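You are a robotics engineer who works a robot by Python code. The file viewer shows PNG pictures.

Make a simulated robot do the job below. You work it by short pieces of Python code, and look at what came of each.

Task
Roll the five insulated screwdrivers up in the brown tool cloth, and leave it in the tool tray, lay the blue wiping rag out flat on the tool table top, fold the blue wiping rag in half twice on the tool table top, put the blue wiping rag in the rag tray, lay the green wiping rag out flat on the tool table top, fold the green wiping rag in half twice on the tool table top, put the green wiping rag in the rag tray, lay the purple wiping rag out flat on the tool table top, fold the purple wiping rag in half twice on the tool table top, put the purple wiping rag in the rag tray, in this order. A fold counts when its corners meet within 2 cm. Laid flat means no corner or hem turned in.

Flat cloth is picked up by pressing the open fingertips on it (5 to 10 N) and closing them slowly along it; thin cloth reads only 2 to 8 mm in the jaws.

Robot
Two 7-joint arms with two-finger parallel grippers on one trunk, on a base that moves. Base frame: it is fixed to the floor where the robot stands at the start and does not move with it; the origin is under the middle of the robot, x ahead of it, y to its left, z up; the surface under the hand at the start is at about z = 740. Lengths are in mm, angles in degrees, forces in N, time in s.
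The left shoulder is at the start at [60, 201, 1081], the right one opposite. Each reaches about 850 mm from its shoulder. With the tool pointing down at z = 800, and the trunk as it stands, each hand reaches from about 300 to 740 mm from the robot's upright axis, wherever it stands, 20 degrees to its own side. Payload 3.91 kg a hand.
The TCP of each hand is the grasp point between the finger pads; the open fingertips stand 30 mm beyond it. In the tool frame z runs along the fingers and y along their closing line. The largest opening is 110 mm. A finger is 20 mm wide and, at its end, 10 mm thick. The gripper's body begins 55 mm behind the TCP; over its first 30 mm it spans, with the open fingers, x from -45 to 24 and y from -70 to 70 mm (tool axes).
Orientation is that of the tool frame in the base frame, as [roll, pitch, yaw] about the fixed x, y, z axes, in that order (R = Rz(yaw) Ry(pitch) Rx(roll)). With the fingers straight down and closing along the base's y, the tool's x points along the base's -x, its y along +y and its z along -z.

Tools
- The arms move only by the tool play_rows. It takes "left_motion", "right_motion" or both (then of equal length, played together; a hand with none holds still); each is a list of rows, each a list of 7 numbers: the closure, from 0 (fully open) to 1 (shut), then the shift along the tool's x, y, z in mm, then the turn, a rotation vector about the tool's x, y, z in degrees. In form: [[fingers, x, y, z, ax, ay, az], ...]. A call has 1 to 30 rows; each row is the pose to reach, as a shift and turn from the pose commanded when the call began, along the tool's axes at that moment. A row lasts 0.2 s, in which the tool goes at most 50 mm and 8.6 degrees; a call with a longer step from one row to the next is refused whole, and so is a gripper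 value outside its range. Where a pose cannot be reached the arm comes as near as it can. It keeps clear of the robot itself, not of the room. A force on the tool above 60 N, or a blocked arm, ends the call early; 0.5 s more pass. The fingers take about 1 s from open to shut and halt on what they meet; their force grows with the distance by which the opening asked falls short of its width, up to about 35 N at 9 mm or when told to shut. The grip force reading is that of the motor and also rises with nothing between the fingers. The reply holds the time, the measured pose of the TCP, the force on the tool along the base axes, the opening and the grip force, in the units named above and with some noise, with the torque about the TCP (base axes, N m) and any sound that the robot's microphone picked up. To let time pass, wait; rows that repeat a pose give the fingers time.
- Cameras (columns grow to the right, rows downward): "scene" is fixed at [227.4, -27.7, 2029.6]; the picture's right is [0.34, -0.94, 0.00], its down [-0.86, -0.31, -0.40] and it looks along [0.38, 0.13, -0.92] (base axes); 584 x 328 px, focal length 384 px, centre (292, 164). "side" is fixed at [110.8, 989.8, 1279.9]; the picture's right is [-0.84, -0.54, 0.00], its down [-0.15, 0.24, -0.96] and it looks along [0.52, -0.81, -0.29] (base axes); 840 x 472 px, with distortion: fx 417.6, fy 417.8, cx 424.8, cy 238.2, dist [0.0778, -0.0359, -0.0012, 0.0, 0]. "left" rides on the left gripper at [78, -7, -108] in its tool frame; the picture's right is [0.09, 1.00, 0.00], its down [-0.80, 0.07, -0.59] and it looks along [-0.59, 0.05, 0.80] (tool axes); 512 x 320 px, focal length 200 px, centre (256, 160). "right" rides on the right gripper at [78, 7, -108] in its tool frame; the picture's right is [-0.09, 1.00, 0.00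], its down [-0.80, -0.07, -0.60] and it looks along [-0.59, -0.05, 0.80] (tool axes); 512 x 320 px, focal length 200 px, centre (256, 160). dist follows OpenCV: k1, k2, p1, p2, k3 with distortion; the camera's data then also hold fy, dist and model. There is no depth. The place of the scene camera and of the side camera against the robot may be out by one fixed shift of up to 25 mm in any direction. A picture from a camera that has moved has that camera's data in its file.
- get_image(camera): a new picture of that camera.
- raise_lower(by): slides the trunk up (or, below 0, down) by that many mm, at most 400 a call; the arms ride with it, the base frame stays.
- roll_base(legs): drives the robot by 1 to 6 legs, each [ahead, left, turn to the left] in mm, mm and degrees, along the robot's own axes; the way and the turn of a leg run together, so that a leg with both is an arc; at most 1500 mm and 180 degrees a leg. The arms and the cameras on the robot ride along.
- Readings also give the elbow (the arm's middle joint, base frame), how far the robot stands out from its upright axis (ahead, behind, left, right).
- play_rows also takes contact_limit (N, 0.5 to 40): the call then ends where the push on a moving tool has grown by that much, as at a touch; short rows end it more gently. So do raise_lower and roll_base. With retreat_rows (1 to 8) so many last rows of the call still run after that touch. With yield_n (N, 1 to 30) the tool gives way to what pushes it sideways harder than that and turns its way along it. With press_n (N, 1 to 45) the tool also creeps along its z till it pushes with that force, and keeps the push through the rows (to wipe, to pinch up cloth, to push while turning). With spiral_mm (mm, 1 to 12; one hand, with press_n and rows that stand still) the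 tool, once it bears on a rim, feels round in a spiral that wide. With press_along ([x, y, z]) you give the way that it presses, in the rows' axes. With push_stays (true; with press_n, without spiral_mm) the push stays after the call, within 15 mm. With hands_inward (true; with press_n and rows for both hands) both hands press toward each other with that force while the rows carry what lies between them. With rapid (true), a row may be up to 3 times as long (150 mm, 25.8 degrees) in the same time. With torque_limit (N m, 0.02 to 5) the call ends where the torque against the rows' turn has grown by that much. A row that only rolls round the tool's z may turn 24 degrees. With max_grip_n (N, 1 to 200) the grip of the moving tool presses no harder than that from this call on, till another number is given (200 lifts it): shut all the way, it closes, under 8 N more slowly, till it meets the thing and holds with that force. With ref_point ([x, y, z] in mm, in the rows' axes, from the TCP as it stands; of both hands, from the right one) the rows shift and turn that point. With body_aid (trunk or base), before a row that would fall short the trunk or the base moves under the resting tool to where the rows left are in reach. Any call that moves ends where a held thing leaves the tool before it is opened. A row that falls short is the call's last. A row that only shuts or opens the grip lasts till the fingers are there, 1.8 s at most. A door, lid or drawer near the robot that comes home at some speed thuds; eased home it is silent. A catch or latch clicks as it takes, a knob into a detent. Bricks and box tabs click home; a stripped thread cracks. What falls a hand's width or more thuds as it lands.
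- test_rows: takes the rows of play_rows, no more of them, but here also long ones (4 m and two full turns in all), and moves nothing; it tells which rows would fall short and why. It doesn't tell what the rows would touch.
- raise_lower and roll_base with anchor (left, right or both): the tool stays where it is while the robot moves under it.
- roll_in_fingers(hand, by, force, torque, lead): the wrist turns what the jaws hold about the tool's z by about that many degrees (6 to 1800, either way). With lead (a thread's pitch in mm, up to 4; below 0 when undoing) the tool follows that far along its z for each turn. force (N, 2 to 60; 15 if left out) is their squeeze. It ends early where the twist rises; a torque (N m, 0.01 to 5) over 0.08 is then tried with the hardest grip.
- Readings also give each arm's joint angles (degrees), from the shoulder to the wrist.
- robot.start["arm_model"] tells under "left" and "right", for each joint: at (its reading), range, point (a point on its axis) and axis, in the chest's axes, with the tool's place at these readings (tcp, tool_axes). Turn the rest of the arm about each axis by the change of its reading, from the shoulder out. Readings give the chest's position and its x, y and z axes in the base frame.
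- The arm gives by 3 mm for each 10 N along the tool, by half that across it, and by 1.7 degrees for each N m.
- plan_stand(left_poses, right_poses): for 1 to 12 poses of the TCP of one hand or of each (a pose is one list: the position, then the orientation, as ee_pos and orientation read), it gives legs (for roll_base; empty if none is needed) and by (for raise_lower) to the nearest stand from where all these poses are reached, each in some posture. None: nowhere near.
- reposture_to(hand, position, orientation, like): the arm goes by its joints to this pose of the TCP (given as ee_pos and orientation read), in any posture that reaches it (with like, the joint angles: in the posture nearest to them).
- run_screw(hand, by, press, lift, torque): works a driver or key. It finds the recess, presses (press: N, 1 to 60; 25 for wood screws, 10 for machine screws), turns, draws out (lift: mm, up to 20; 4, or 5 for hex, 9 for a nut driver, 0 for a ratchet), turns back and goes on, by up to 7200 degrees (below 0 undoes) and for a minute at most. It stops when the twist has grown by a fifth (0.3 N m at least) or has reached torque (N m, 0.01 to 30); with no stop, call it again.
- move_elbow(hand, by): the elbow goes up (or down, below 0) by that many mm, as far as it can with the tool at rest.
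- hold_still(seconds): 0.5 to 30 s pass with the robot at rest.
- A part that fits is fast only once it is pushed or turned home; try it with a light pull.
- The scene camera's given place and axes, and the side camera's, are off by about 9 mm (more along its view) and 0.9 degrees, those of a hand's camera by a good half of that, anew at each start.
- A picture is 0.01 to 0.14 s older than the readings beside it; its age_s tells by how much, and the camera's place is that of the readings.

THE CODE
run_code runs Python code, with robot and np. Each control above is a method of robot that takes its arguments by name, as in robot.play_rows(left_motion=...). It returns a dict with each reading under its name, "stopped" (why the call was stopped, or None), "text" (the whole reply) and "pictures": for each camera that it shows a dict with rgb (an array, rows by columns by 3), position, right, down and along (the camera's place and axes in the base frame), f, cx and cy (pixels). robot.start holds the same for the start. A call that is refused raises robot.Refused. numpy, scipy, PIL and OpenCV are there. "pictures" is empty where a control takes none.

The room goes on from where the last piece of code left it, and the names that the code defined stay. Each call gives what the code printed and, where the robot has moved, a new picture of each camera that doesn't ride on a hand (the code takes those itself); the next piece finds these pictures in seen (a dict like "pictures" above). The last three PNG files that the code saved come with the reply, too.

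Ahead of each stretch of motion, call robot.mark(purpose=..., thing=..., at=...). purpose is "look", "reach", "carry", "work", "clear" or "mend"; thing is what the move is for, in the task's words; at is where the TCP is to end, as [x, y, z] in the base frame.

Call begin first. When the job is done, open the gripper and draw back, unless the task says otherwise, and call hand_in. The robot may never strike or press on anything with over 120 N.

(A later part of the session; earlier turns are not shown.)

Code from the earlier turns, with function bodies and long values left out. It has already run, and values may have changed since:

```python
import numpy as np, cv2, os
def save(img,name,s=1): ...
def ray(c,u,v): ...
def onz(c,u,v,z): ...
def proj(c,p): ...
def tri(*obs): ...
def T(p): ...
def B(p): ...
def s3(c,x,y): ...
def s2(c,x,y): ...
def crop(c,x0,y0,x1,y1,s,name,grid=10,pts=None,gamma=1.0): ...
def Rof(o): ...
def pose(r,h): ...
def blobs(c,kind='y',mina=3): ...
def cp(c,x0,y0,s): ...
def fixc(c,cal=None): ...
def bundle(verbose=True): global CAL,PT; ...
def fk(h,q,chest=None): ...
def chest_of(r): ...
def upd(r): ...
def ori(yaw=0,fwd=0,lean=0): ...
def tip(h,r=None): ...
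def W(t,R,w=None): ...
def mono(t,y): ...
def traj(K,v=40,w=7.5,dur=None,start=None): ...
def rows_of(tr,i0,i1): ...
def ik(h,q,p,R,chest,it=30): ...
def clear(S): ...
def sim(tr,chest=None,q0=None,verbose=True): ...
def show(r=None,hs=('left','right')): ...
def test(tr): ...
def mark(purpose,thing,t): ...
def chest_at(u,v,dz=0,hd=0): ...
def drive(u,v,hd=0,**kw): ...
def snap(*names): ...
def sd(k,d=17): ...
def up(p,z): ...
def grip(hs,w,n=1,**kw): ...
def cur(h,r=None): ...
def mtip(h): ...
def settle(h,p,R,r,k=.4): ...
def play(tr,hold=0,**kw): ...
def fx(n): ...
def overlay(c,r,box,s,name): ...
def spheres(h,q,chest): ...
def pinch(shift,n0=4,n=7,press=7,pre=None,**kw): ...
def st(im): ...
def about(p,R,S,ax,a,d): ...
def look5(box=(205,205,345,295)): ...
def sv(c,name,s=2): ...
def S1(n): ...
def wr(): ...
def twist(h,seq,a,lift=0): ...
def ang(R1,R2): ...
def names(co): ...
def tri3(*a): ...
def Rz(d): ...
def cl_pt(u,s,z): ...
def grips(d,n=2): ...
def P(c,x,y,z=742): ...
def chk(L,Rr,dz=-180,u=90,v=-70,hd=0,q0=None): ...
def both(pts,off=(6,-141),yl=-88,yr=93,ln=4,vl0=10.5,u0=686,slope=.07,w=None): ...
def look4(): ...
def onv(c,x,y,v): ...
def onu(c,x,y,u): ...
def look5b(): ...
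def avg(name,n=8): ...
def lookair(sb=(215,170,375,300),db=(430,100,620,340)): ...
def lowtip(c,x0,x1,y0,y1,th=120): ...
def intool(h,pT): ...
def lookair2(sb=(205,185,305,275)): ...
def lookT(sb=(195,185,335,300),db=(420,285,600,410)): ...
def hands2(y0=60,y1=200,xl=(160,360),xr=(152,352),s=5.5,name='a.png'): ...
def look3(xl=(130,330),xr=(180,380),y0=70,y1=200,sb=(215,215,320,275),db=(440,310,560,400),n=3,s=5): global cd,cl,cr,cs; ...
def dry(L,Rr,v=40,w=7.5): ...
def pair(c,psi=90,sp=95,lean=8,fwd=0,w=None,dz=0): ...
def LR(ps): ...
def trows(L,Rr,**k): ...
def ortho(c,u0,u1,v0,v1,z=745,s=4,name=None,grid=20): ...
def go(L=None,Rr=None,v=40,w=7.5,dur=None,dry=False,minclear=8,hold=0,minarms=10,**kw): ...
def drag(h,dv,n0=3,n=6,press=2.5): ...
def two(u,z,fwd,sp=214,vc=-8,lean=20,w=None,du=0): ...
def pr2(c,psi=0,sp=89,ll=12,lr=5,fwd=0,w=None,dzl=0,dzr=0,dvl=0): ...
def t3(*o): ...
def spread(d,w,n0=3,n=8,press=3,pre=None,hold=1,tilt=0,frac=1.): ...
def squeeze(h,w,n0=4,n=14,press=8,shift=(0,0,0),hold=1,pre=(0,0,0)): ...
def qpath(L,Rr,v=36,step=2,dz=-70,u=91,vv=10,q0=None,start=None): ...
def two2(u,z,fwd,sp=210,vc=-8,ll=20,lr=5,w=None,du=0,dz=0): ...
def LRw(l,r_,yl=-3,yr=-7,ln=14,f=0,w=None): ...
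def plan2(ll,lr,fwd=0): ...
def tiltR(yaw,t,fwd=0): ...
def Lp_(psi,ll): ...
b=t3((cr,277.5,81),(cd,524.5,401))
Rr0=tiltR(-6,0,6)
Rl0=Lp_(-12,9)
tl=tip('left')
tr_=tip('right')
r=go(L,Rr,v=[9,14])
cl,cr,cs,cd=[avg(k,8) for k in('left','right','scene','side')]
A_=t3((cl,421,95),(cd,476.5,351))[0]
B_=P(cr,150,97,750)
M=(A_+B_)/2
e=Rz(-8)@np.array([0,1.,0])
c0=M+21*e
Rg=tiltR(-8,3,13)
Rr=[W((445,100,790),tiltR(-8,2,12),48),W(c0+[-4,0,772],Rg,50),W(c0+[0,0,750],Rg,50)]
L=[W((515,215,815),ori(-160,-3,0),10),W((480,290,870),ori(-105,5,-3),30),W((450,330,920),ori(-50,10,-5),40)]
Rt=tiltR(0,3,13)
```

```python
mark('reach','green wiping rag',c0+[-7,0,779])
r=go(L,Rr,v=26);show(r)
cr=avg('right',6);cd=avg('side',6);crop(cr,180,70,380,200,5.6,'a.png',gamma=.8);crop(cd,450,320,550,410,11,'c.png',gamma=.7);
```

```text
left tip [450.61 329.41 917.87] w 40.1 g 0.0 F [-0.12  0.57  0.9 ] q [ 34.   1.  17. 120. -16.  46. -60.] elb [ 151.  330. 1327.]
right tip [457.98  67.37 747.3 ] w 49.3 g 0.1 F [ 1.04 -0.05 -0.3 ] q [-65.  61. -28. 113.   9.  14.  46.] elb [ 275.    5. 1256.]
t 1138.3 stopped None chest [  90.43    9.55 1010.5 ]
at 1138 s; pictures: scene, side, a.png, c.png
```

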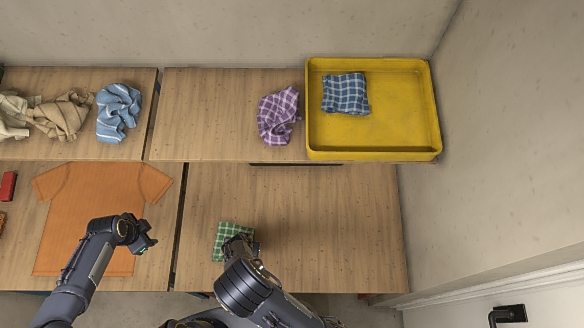

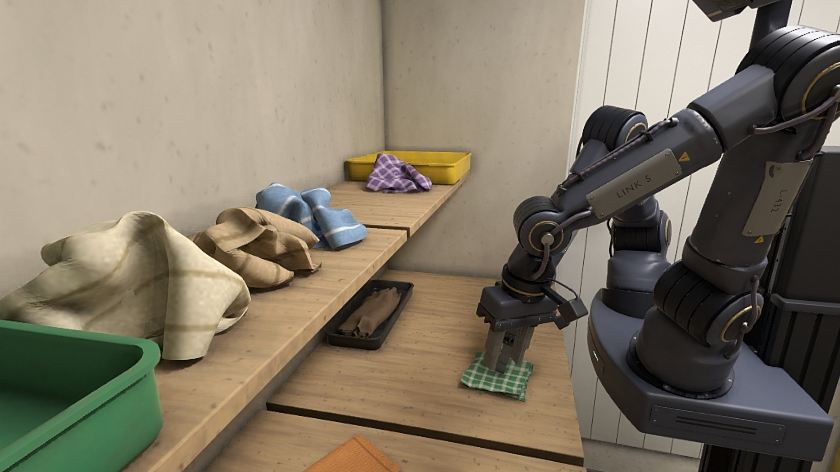

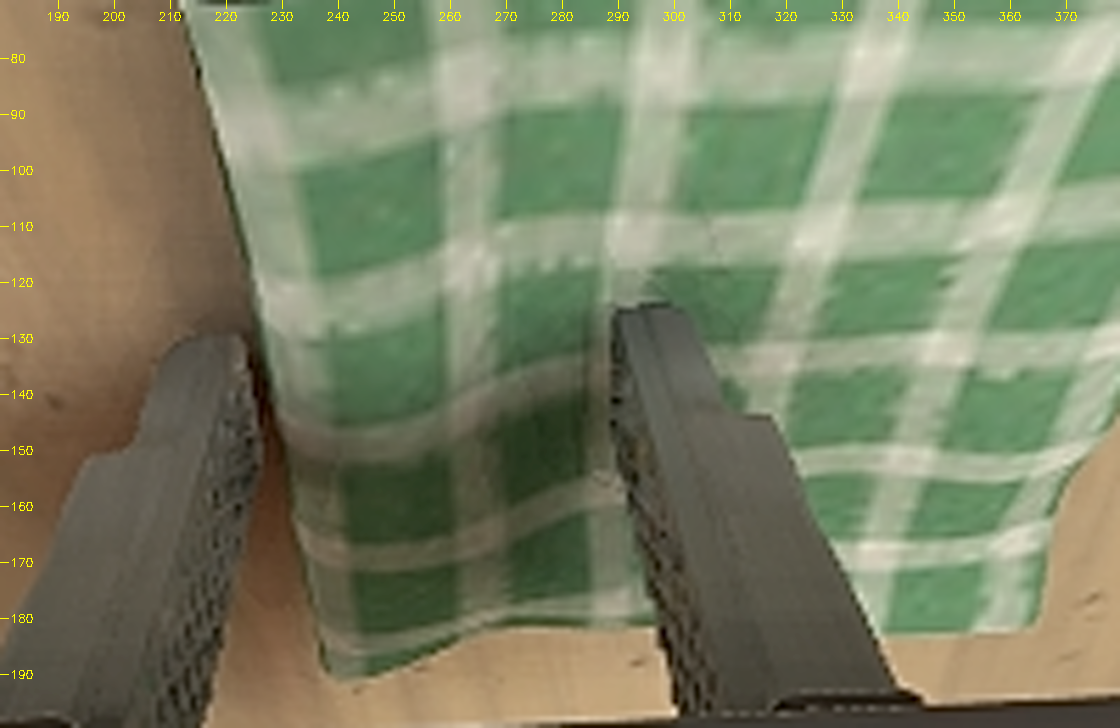

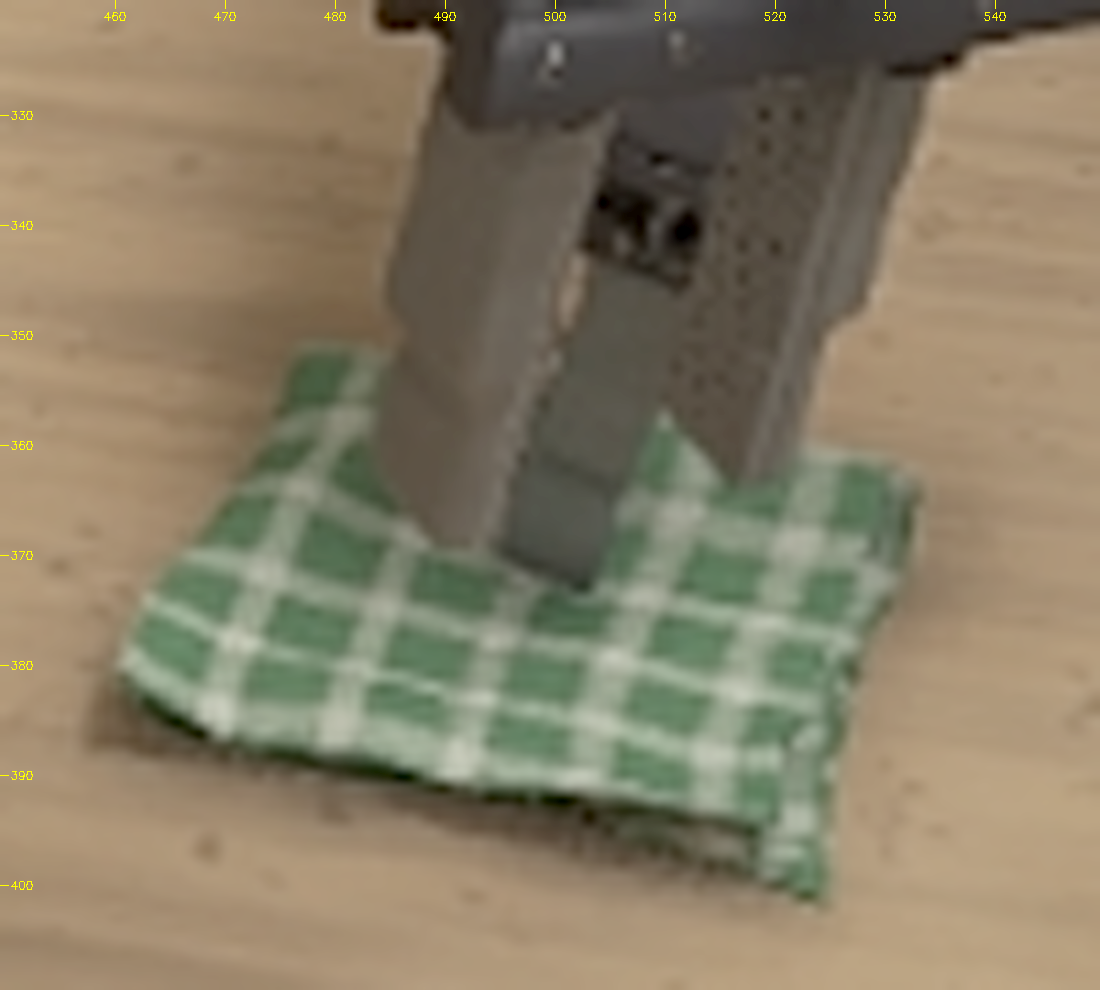

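```python
mark('work','green wiping rag',c0+21*e+[-7,0,773])
r=squeeze('right',0,n0=4,n=14,press=6,shift=21*e,hold=2);show(r)
cr=avg('right',6);cd=avg('side',6);crop(cr,180,50,380,200,5.6,'a.png',gamma=.8);crop(cd,450,320,550,410,11,'c.png',gamma=.7);
```

```text
left tip [450.45 329.25 917.97] w 40.1 g 0.0 F [0.33 0.63 0.4 ] q [ 34.   1.  17. 120. -16.  46. -60.] elb [ 151.  330. 1327.]
right tip [460.81  87.99 744.67] w 7.6 g 18.2 F [ 0.42 -2.7   6.2 ] q [-66.  63. -28. 110.  10.  17.  48.] elb [ 273.   16. 1247.]
t 1142.5 stopped None chest [  90.27    9.39 1010.5 ]
at 1143 s; pictures: scene, side, a.png, c.png
```

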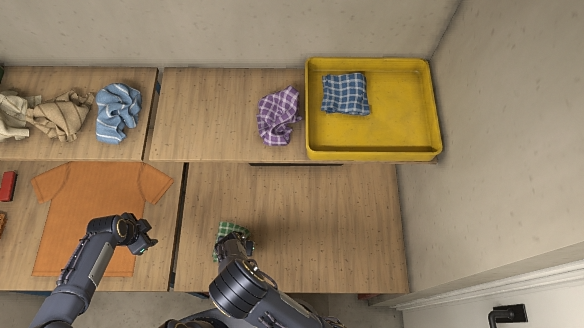

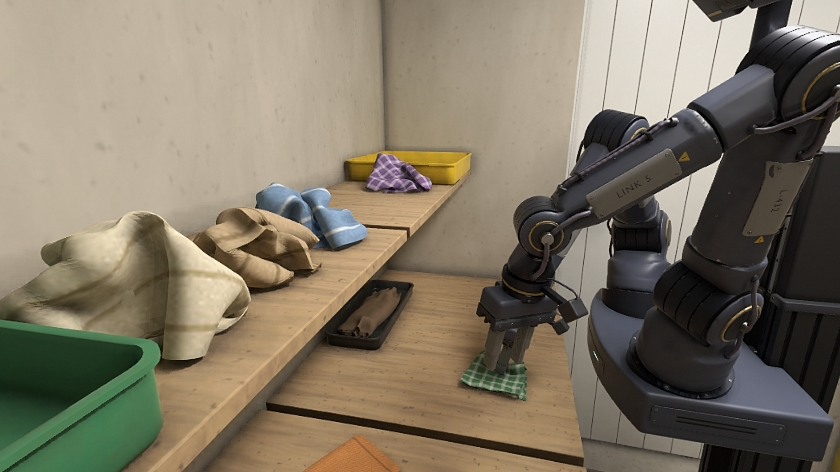

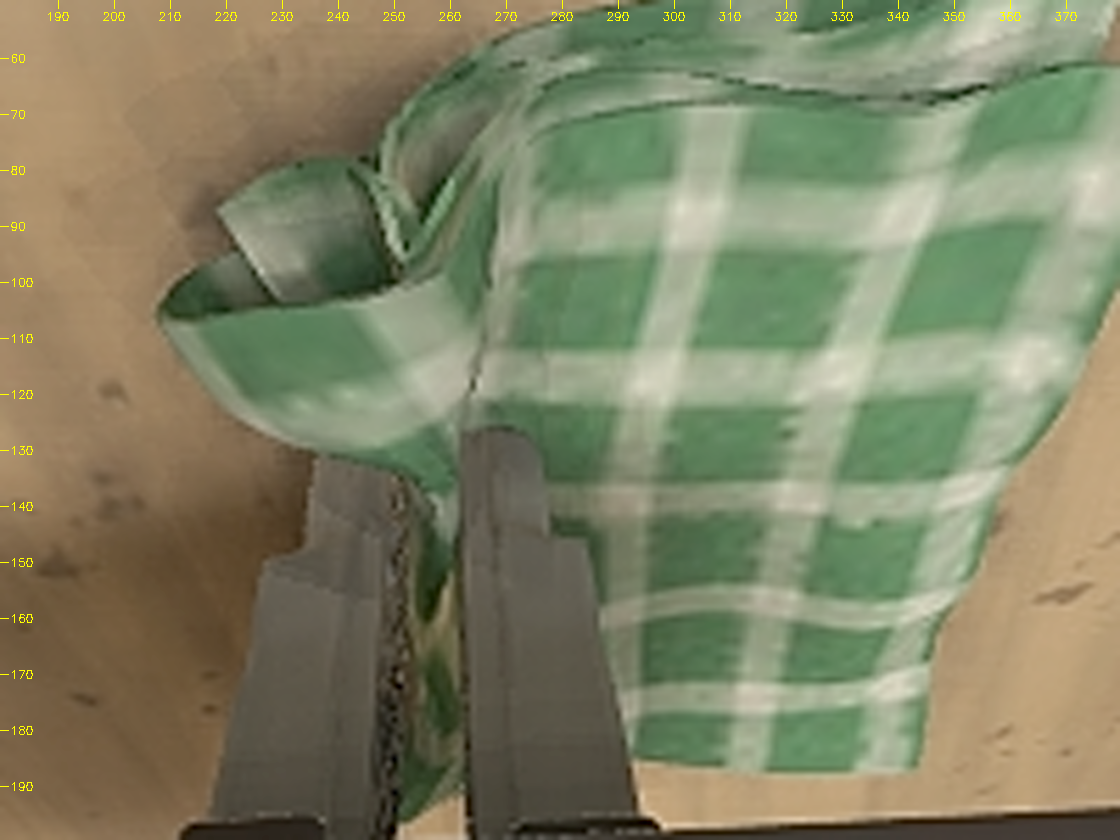

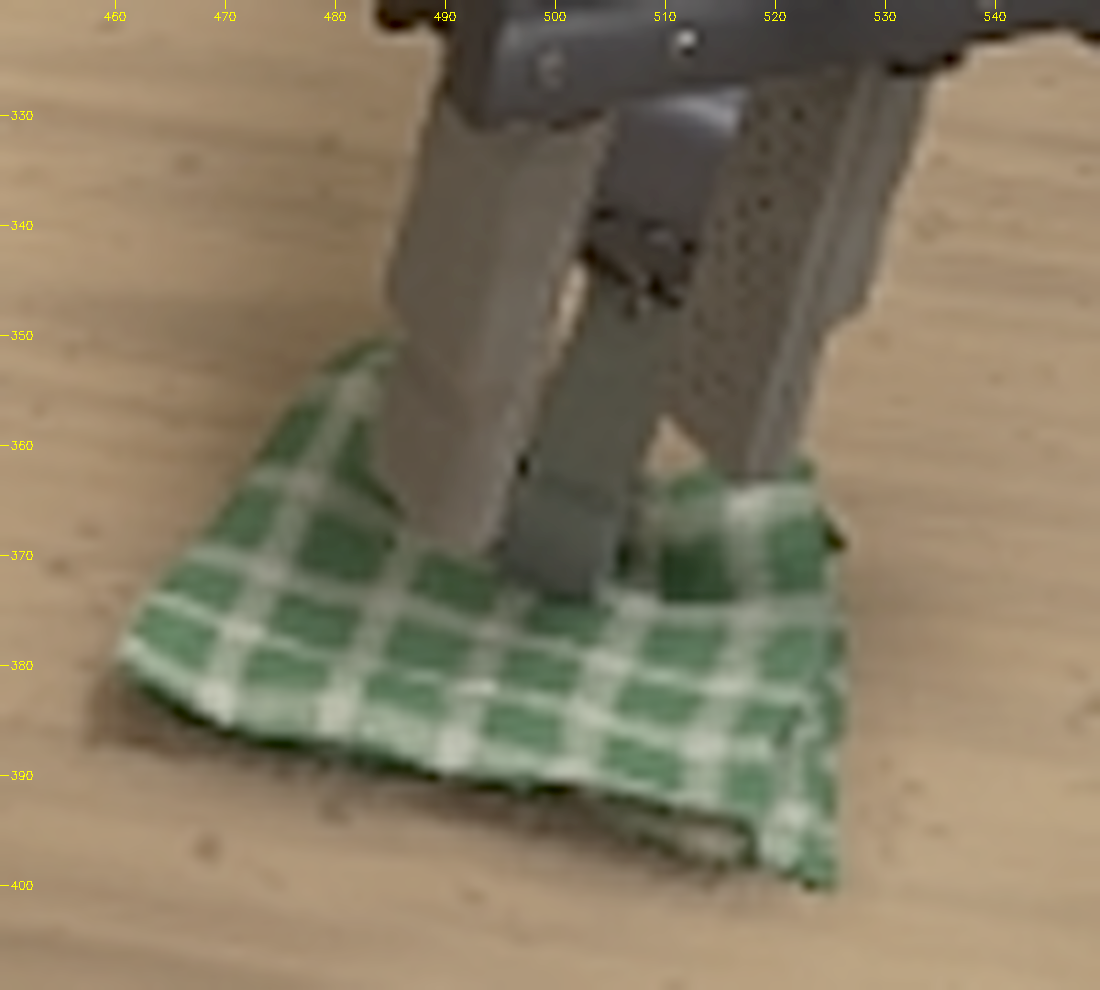

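```python
mark('carry','green wiping rag',(683,-232,1162))
Rr=[W((463,96,770),tiltR(-8,2,13)),W((472,104,830),tiltR(-5,0,13)),W((498,90,930),ori(0,12))]
dry(None,Rr,v=24)
r=go(None,Rr,v=[12,20,26]);show(r)
cr=avg('right',4);cd=avg('side',4);crop(cr,160,40,400,200,4.7,'a.png',gamma=.8);crop(cd,440,240,560,380,7,'c.png',gamma=.7);
```

```text
sim right rows 10 clear (81, 'body-table', 0) ikerr 0.3 q [-71.  44. -36.  96.   2.  51.  40.] elbow [ 226.  -65. 1314.]
 arms (106, 'body/body', 7)
left tip [450.58 329.45 917.86] w 40.1 g 0.0 F [-0.48 -0.15 -0.3 ] q [ 34.   1.  17. 120. -16.  46. -60.] elb [ 151.  330. 1327.]
right tip [496.15  89.76 928.9 ] w 7.0 g 16.9 F [ 0.25 -0.19 -0.9 ] q [-71.  44. -36.  97.   1.  50.  40.] elb [ 224.  -65. 1312.]
t 1145.1 stopped None chest [  90.4     9.45 1010.5 ]
at 1146 s; pictures: scene, side, a.png, c.png
```

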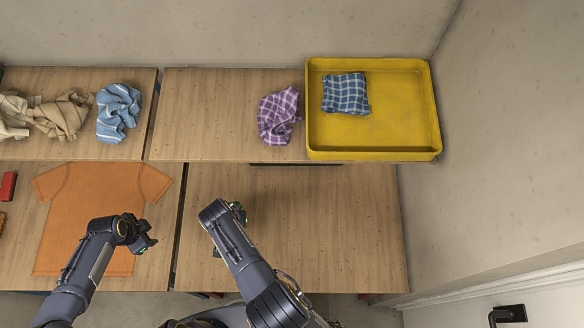

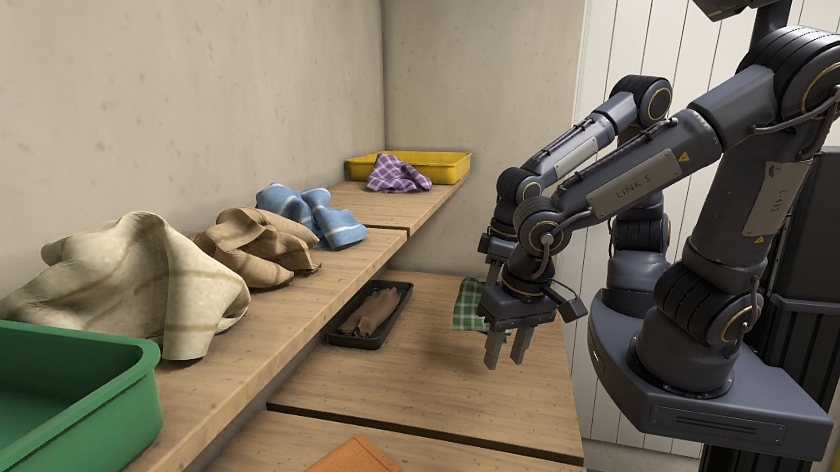

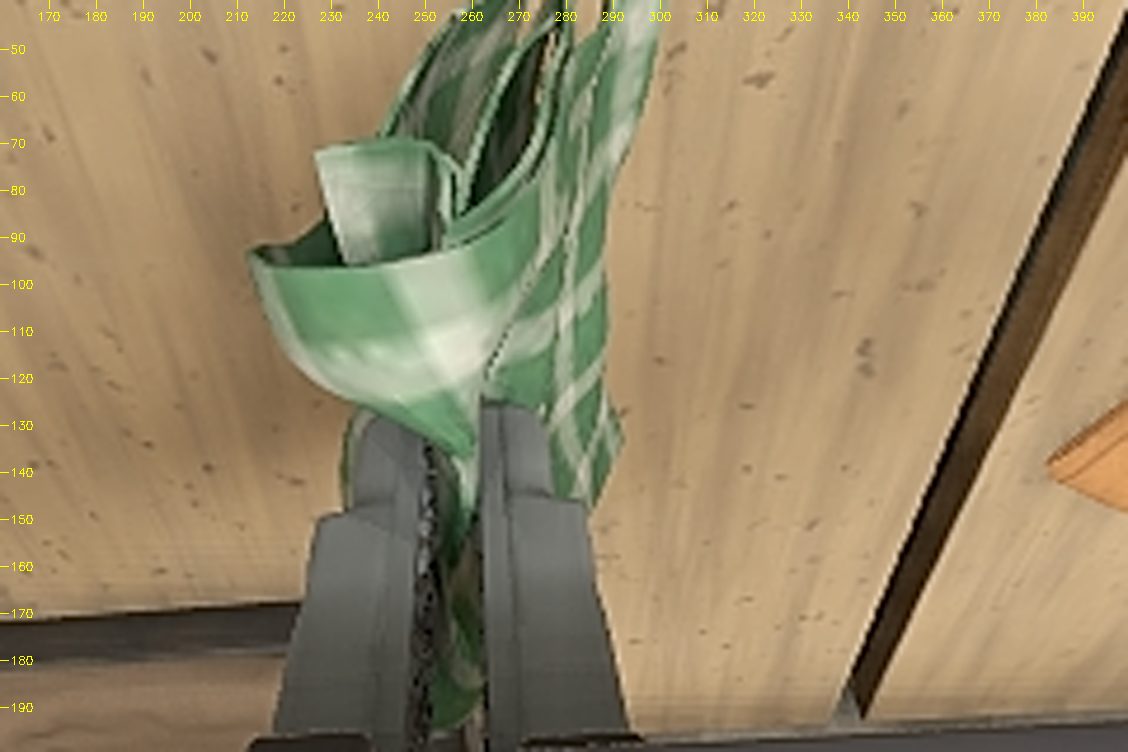

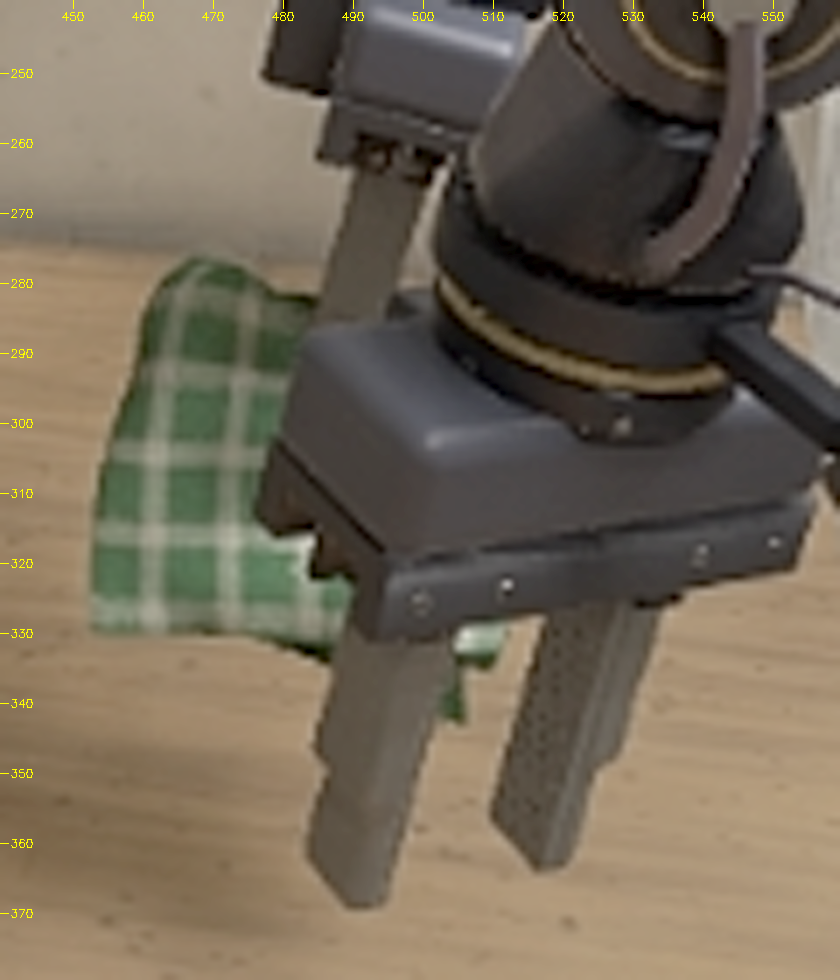

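```python
Rr=[W((508,35,1090),ori(0,9)),W((520,-45,1205),ori(0,14)),W((565,-125,1270),ori(0,22)),W((650,-175,1282),ori(0,26)),W((692,-182,1250),ori(0,22)),W((694,-184,1222),ori(0,17))]
qpath(None,Rr,v=32,step=1);trows(None,Rr,v=32)
lay=[W((694,-190,1195),ori(0,15)),W((694,-205,1170),ori(0,13)),W((694,-222,1148),ori(0,13)),W((694,-231,1137),ori(0,13))]
dry(None,Rr+lay,v=32)
```

```text
r 0 [497.  90. 930.] e0 [-71  44 -35  96   1  50  40] (107, 'body-shelf')
r 1 [498.  87. 938.] e0 [-71  43 -36  95   1  52  40] (102, 'body-shelf')
r 2 [499.  81. 961.] e0 [-71  41 -36  94   0  56  39] (93, 'body-shelf')
r 3 [501.  71. 992.] e0 [-71  38 -37  91  -1  61  38] (87, 'body-shelf')
r 4 [ 504.   59. 1028.] e0 [-71  35 -38  87  -2  68  37] (86, 'body-shelf')
r 5 [ 506.   46. 1063.] e0 [-71  33 -39  83  -2  74  35] (94, 'body-shelf')
r 6 [ 508.   34. 1093.] e0 [-70  31 -39  79  -3  80  34] (108, 'body-shelf')
r 7 [ 510.   19. 1120.] e0 [-70  29 -40  76  -4  83  32] (120, 'body-ytray')
r 8 [ 513.    1. 1147.] e0 [-70  27 -41  73  -5  87  31] (123, 'body-ytray')
r 9 [ 515.  -18. 1174.] e0 [-70  25 -41  70  -7  90  29] (132, 'body-ytray')
r 10 [ 519.  -38. 1198.] e0 [-69  23 -42  67  -8  93  27] (143, 'body-ytray')
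r 11 [ 525.  -60. 1220.] e0 [-68  22 -43  64 -10  95  24] (156, 'body-ytray')
r 12 [ 536.  -84. 1243.] e0 [-67  21 -43  60 -11  96  21] (171, 'body-ytray')
r 13 [ 551. -108. 1261.] e0 [-64  21 -44  56 -11  97  17] (182, 'body-ytray')
r 14 [ 568. -129. 1271.] e0 [-60  22 -44  53 -10  96  13] (186, 'body-ytray')
r 15 [ 593. -148. 1277.] e0 [-54  24 -44  47  -8  96   9] (184, 'body-ytray')
r 16 [ 623. -165. 1281.] e0 [-46  28 -44  40  -3  97   4] (182, 'body-ytray')
r 17 [ 653. -176. 1282.] e0 [-39  32 -42  31   1  98   1] (182, 'body-ytray')
r 18 [ 682. -180. 1264.] e0 [-29  40 -40  19   5 103   0] (166, 'body-ytray')
r 19 [ 693. -183. 1241.] e0 [-26  43 -39  16   7 105   0] (144, 'body-ytray')
r 20 [ 694. -184. 1222.] e0 [-24  45 -38  15   7 108   0] (127, 'body-ytray')
every row is in reach
 sim right rows 23 clear (43, 'body-ytray', 23) ikerr 0.2 q [-25.  38. -40.  42.   5.  91.  -6.] elbow [ 340. -198. 1289.]
 arms (117, 'body/body', 0)
at 1146 s; pictures: scene, side
```

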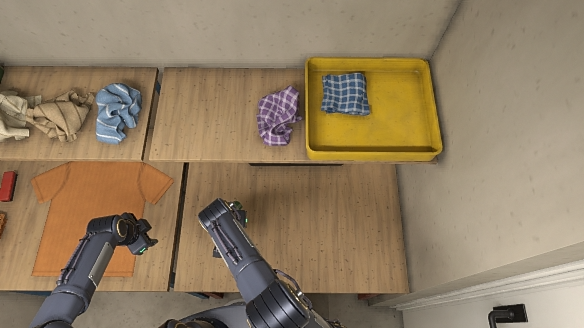

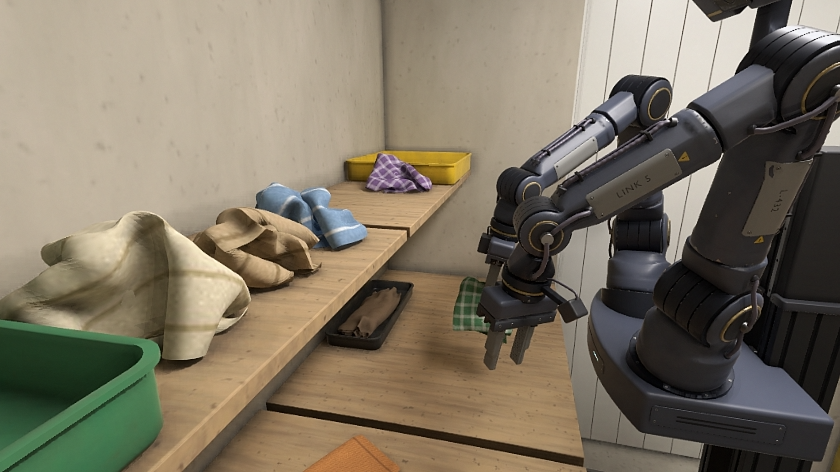

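```python
Rr=[W((508,35,1090),ori(0,9)),W((520,-45,1205),ori(0,14)),W((565,-125,1270),ori(0,22)),W((650,-182,1282),ori(0,26)),W((688,-192,1255),ori(0,22)),W((689,-194,1226),ori(0,17))]
r=go(None,Rr,v=[32,32,30,28,22,14]);show(r)
cr=avg('right',4);cd=avg('side',4);cs=avg('scene',4);crop(cr,100,0,420,200,3.5,'a.png',gamma=.8);crop(cd,340,110,490,200,7.5,'c.png',gamma=.7);crop(cs,290,50,450,175,7,'b.png',gamma=.8);
```

```text
left tip [450.77 329.07 917.86] w 40.1 g 0.1 F [-0.19  0.07 -0.3 ] q [ 34.   1.  17. 120. -16.  46. -60.] elb [ 155.  334. 1327.]
right tip [ 687.22 -192.9  1226.14] w 7.0 g 17.0 F [-0.79 -0.14 -0.9 ] q [-25.  42. -37.  20.   5. 106.  -1.] elb [ 354. -188. 1278.]
t 1150.8 stopped None chest [  90.61    9.16 1010.8 ]
at 1151 s; pictures: scene, side, a.png, c.png, b.png
```

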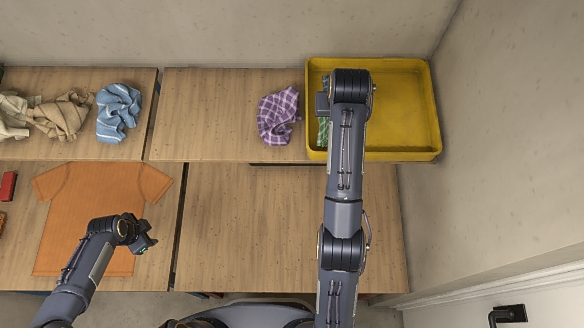

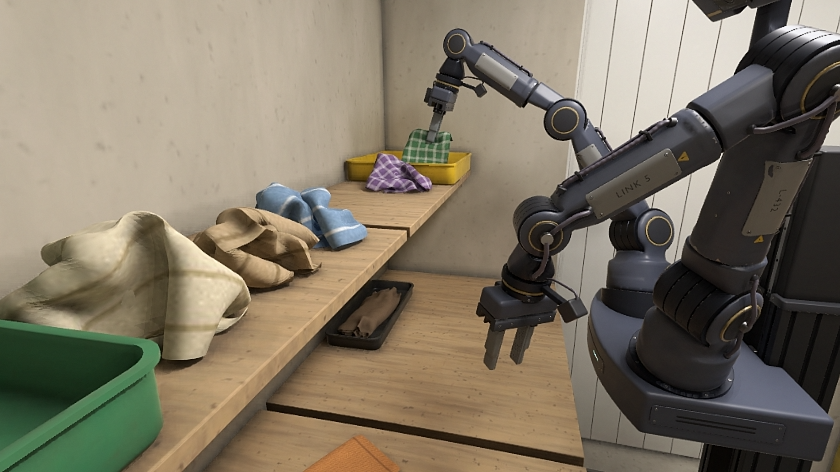

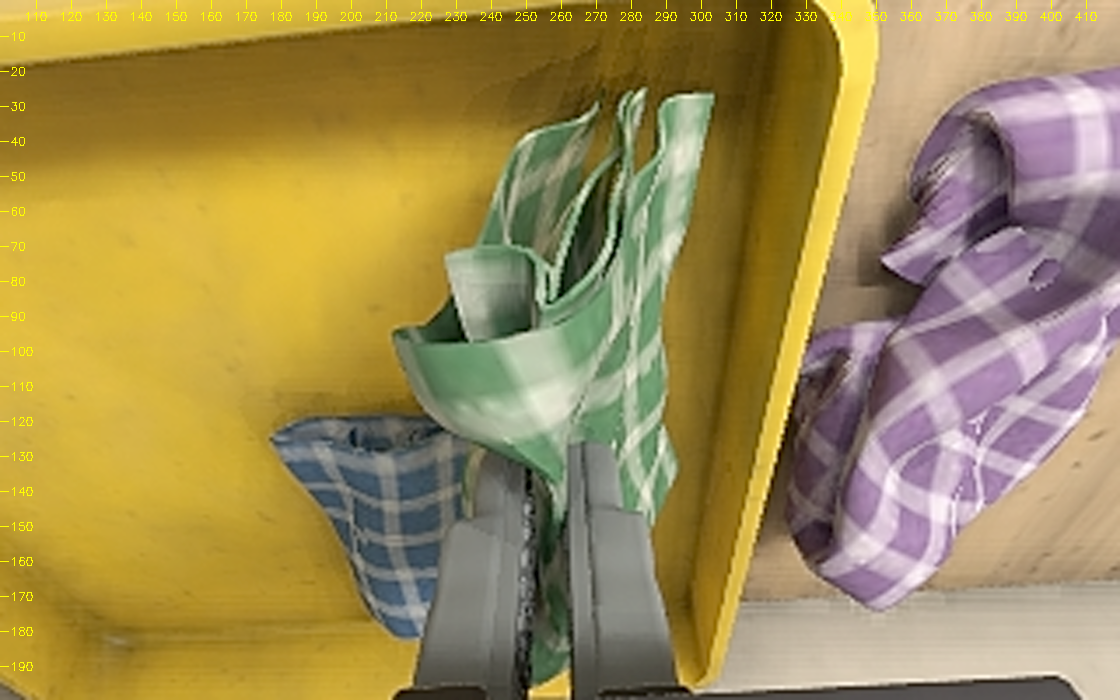

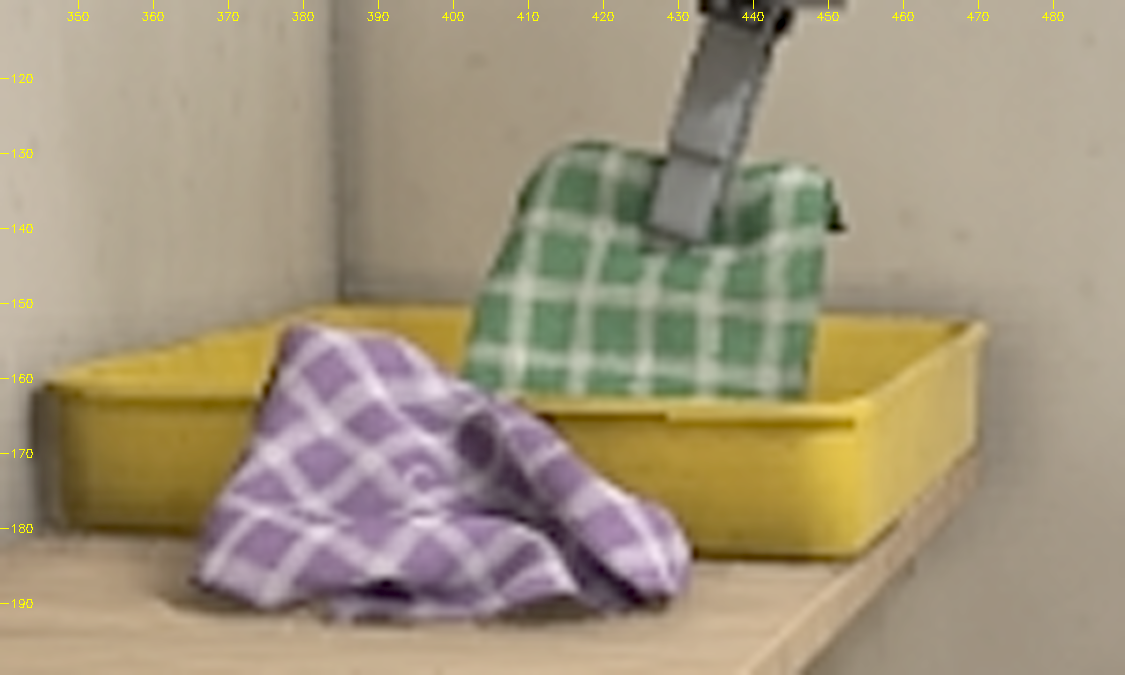

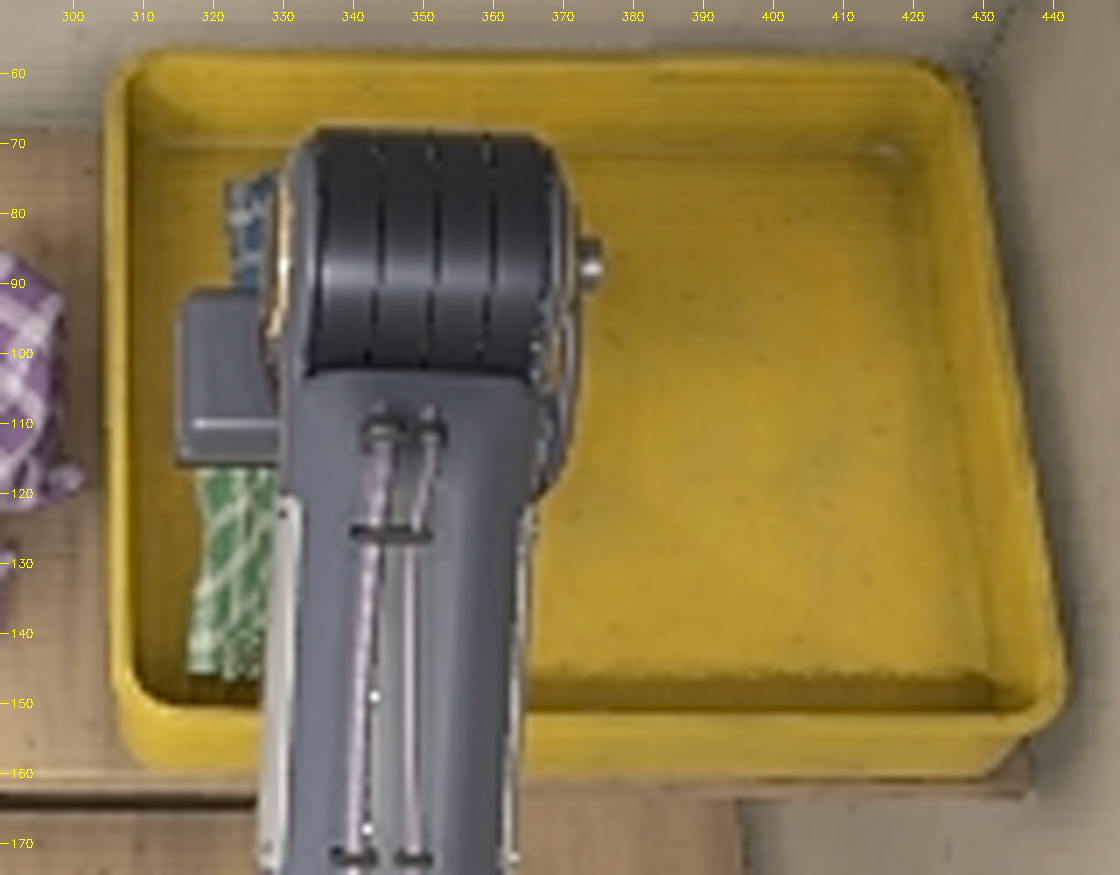

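```python
print(t3((cr,303,27),(cs,316.5,145.5)),t3((cr,283,26),(cs,322,146)),t3((cr,271,29),(cs,326,146)))
print('blue near edge',P(cr,177,125,1128),P(cr,200,118.5,1128),P(cr,228,119,1128))
```

```text
(array([ 634.7, -151.4, 1158.1]), [1.6, 1.6]) (array([ 635.5, -166. , 1152.3]), [1.0, 1.0]) (array([ 636.4, -175.9, 1151.9]), [1.7, 1.7])
blue near edge [ 752.8 -303.3 1128. ] [ 744.6 -268.9 1128. ] [ 749.1 -232.3 1128. ]
at 1151 s; pictures: none, as the robot has not moved
```

```python
lay=[W((687,-188,1203),ori(0,15)),W((686,-200,1193),ori(0,14)),W((686,-219,1179),ori(0,13)),W((686,-234,1160),ori(0,13)),W((686,-241,1143),ori(0,13)),W((686,-242,1136),ori(0,13))]
dry(None,lay,v=12)
r=go(None,lay,v=[12,12,12,12,10,7]);show(r)
cr=avg('right',4);cs=avg('scene',4);crop(cr,170,30,430,200,4.4,'a.png',gamma=.8);crop(cs,290,50,450,175,7,'b.png',gamma=.8);
```

```text
sim right rows 11 clear (42, 'body-ytray', 11) ikerr 0.3 q [-25.  36. -38.  45.   3.  90.  -6.] elbow [ 331. -207. 1296.]
 arms (271, 'upper/upper', 11)
left tip [450.77 329.07 917.86] w 40.1 g 0.2 F [-0.13 -0.06 -0.6 ] q [ 34.   1.  17. 120. -16.  46. -60.] elb [ 153.  332. 1326.]
right tip [ 686.84 -241.51 1137.68] w 7.0 g 17.3 F [ 0.79 -0.17  1.6 ] q [-26.  36. -40.  45.   4.  90.  -7.] elb [ 330. -203. 1300.]
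t 1153.5 stopped None chest [  91.71   10.15 1011.3 ]
at 1154 s; pictures: scene, side, a.png, b.png
```

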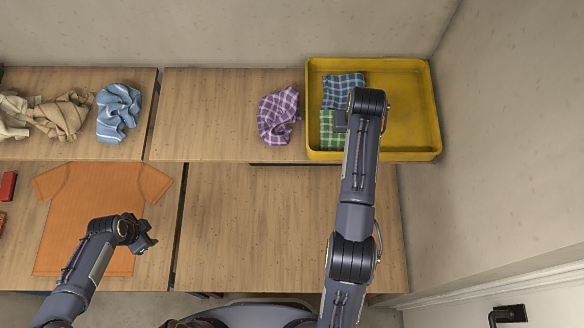

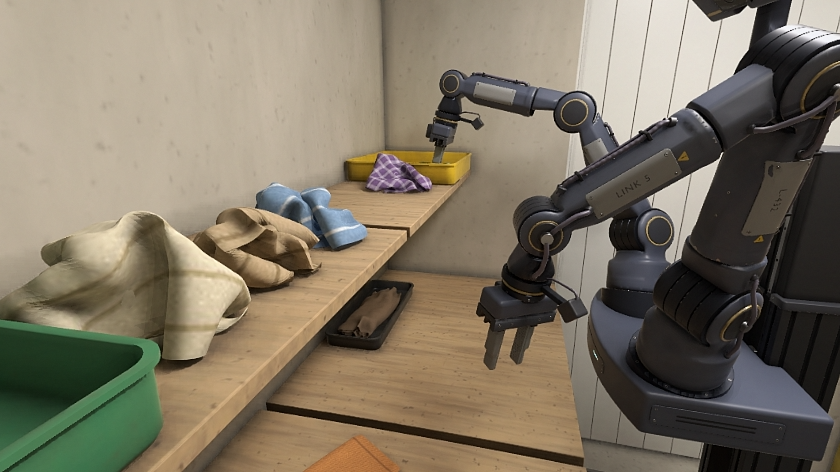

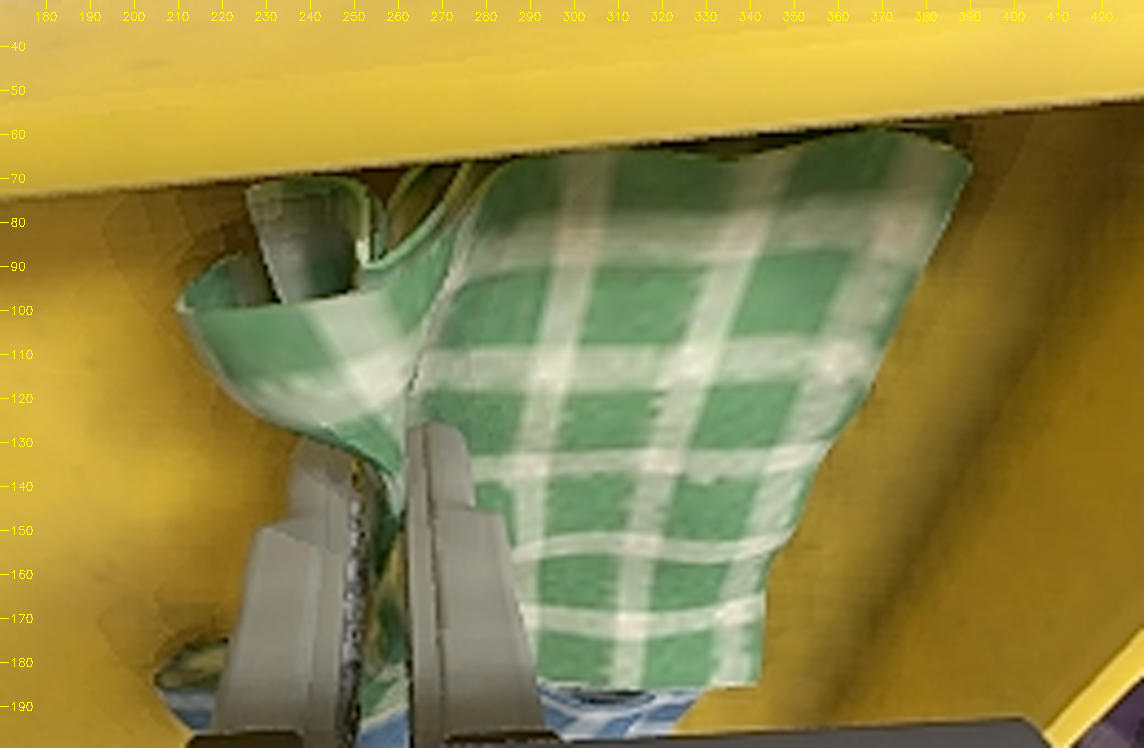

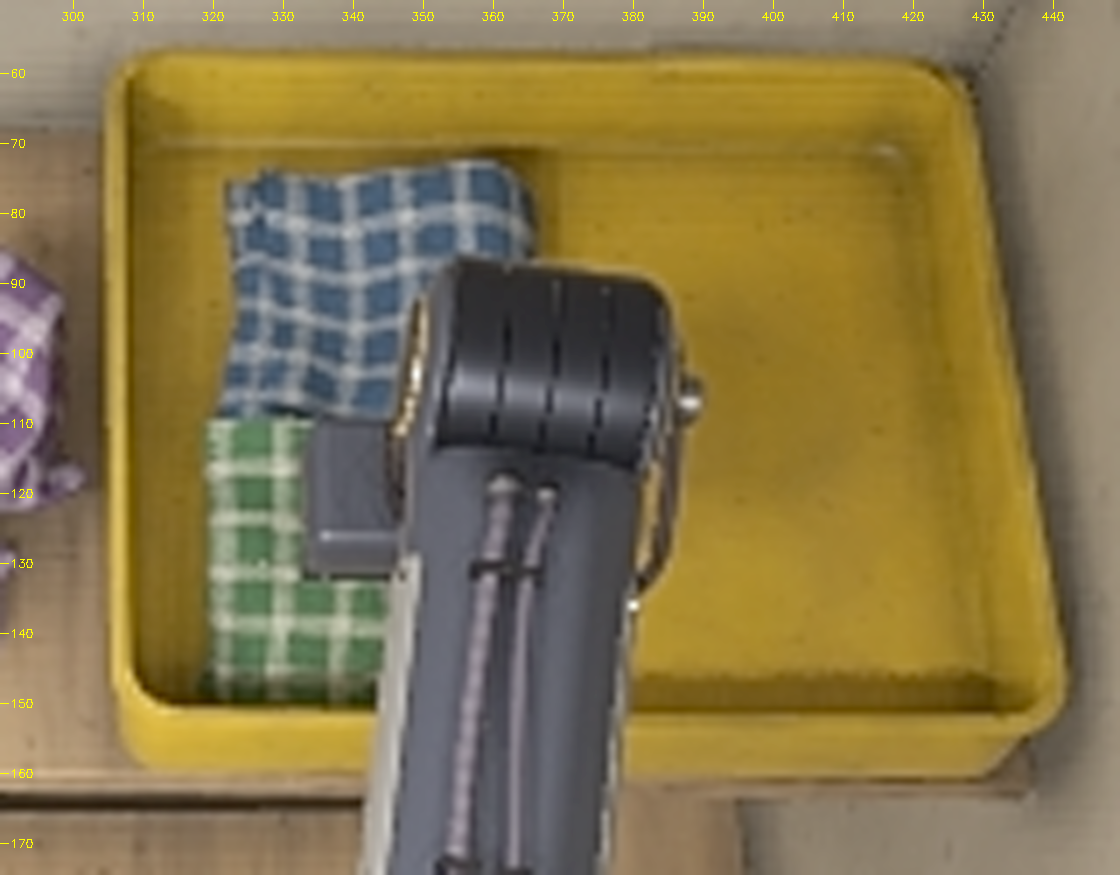

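```python
mark('clear','green wiping rag',(679,-268,1162))
r=squeeze('right',60,n0=4,n=8,press=4,shift=(0,-26,0),hold=2);show(r)
cr=avg('right',4);cs=avg('scene',4);crop(cr,170,30,430,200,4.4,'a.png',gamma=.8);crop(cs,290,50,450,175,7,'b.png',gamma=.8);
```

```text
left tip [450.67 329.11 917.86] w 40.1 g 0.1 F [-0.63  0.01 -0.1 ] q [ 34.   1.  17. 120. -16.  46. -60.] elb [ 153.  332. 1326.]
right tip [ 687.39 -267.27 1128.96] w 60.6 g 0.5 F [0.72 1.12 3.7 ] q [-23.  35. -40.  46.   4.  89. -10.] elb [ 333. -212. 1296.]
t 1156.5 stopped None chest [  91.65   10.28 1011.3 ]
at 1157 s; pictures: scene, side, a.png, b.png
```

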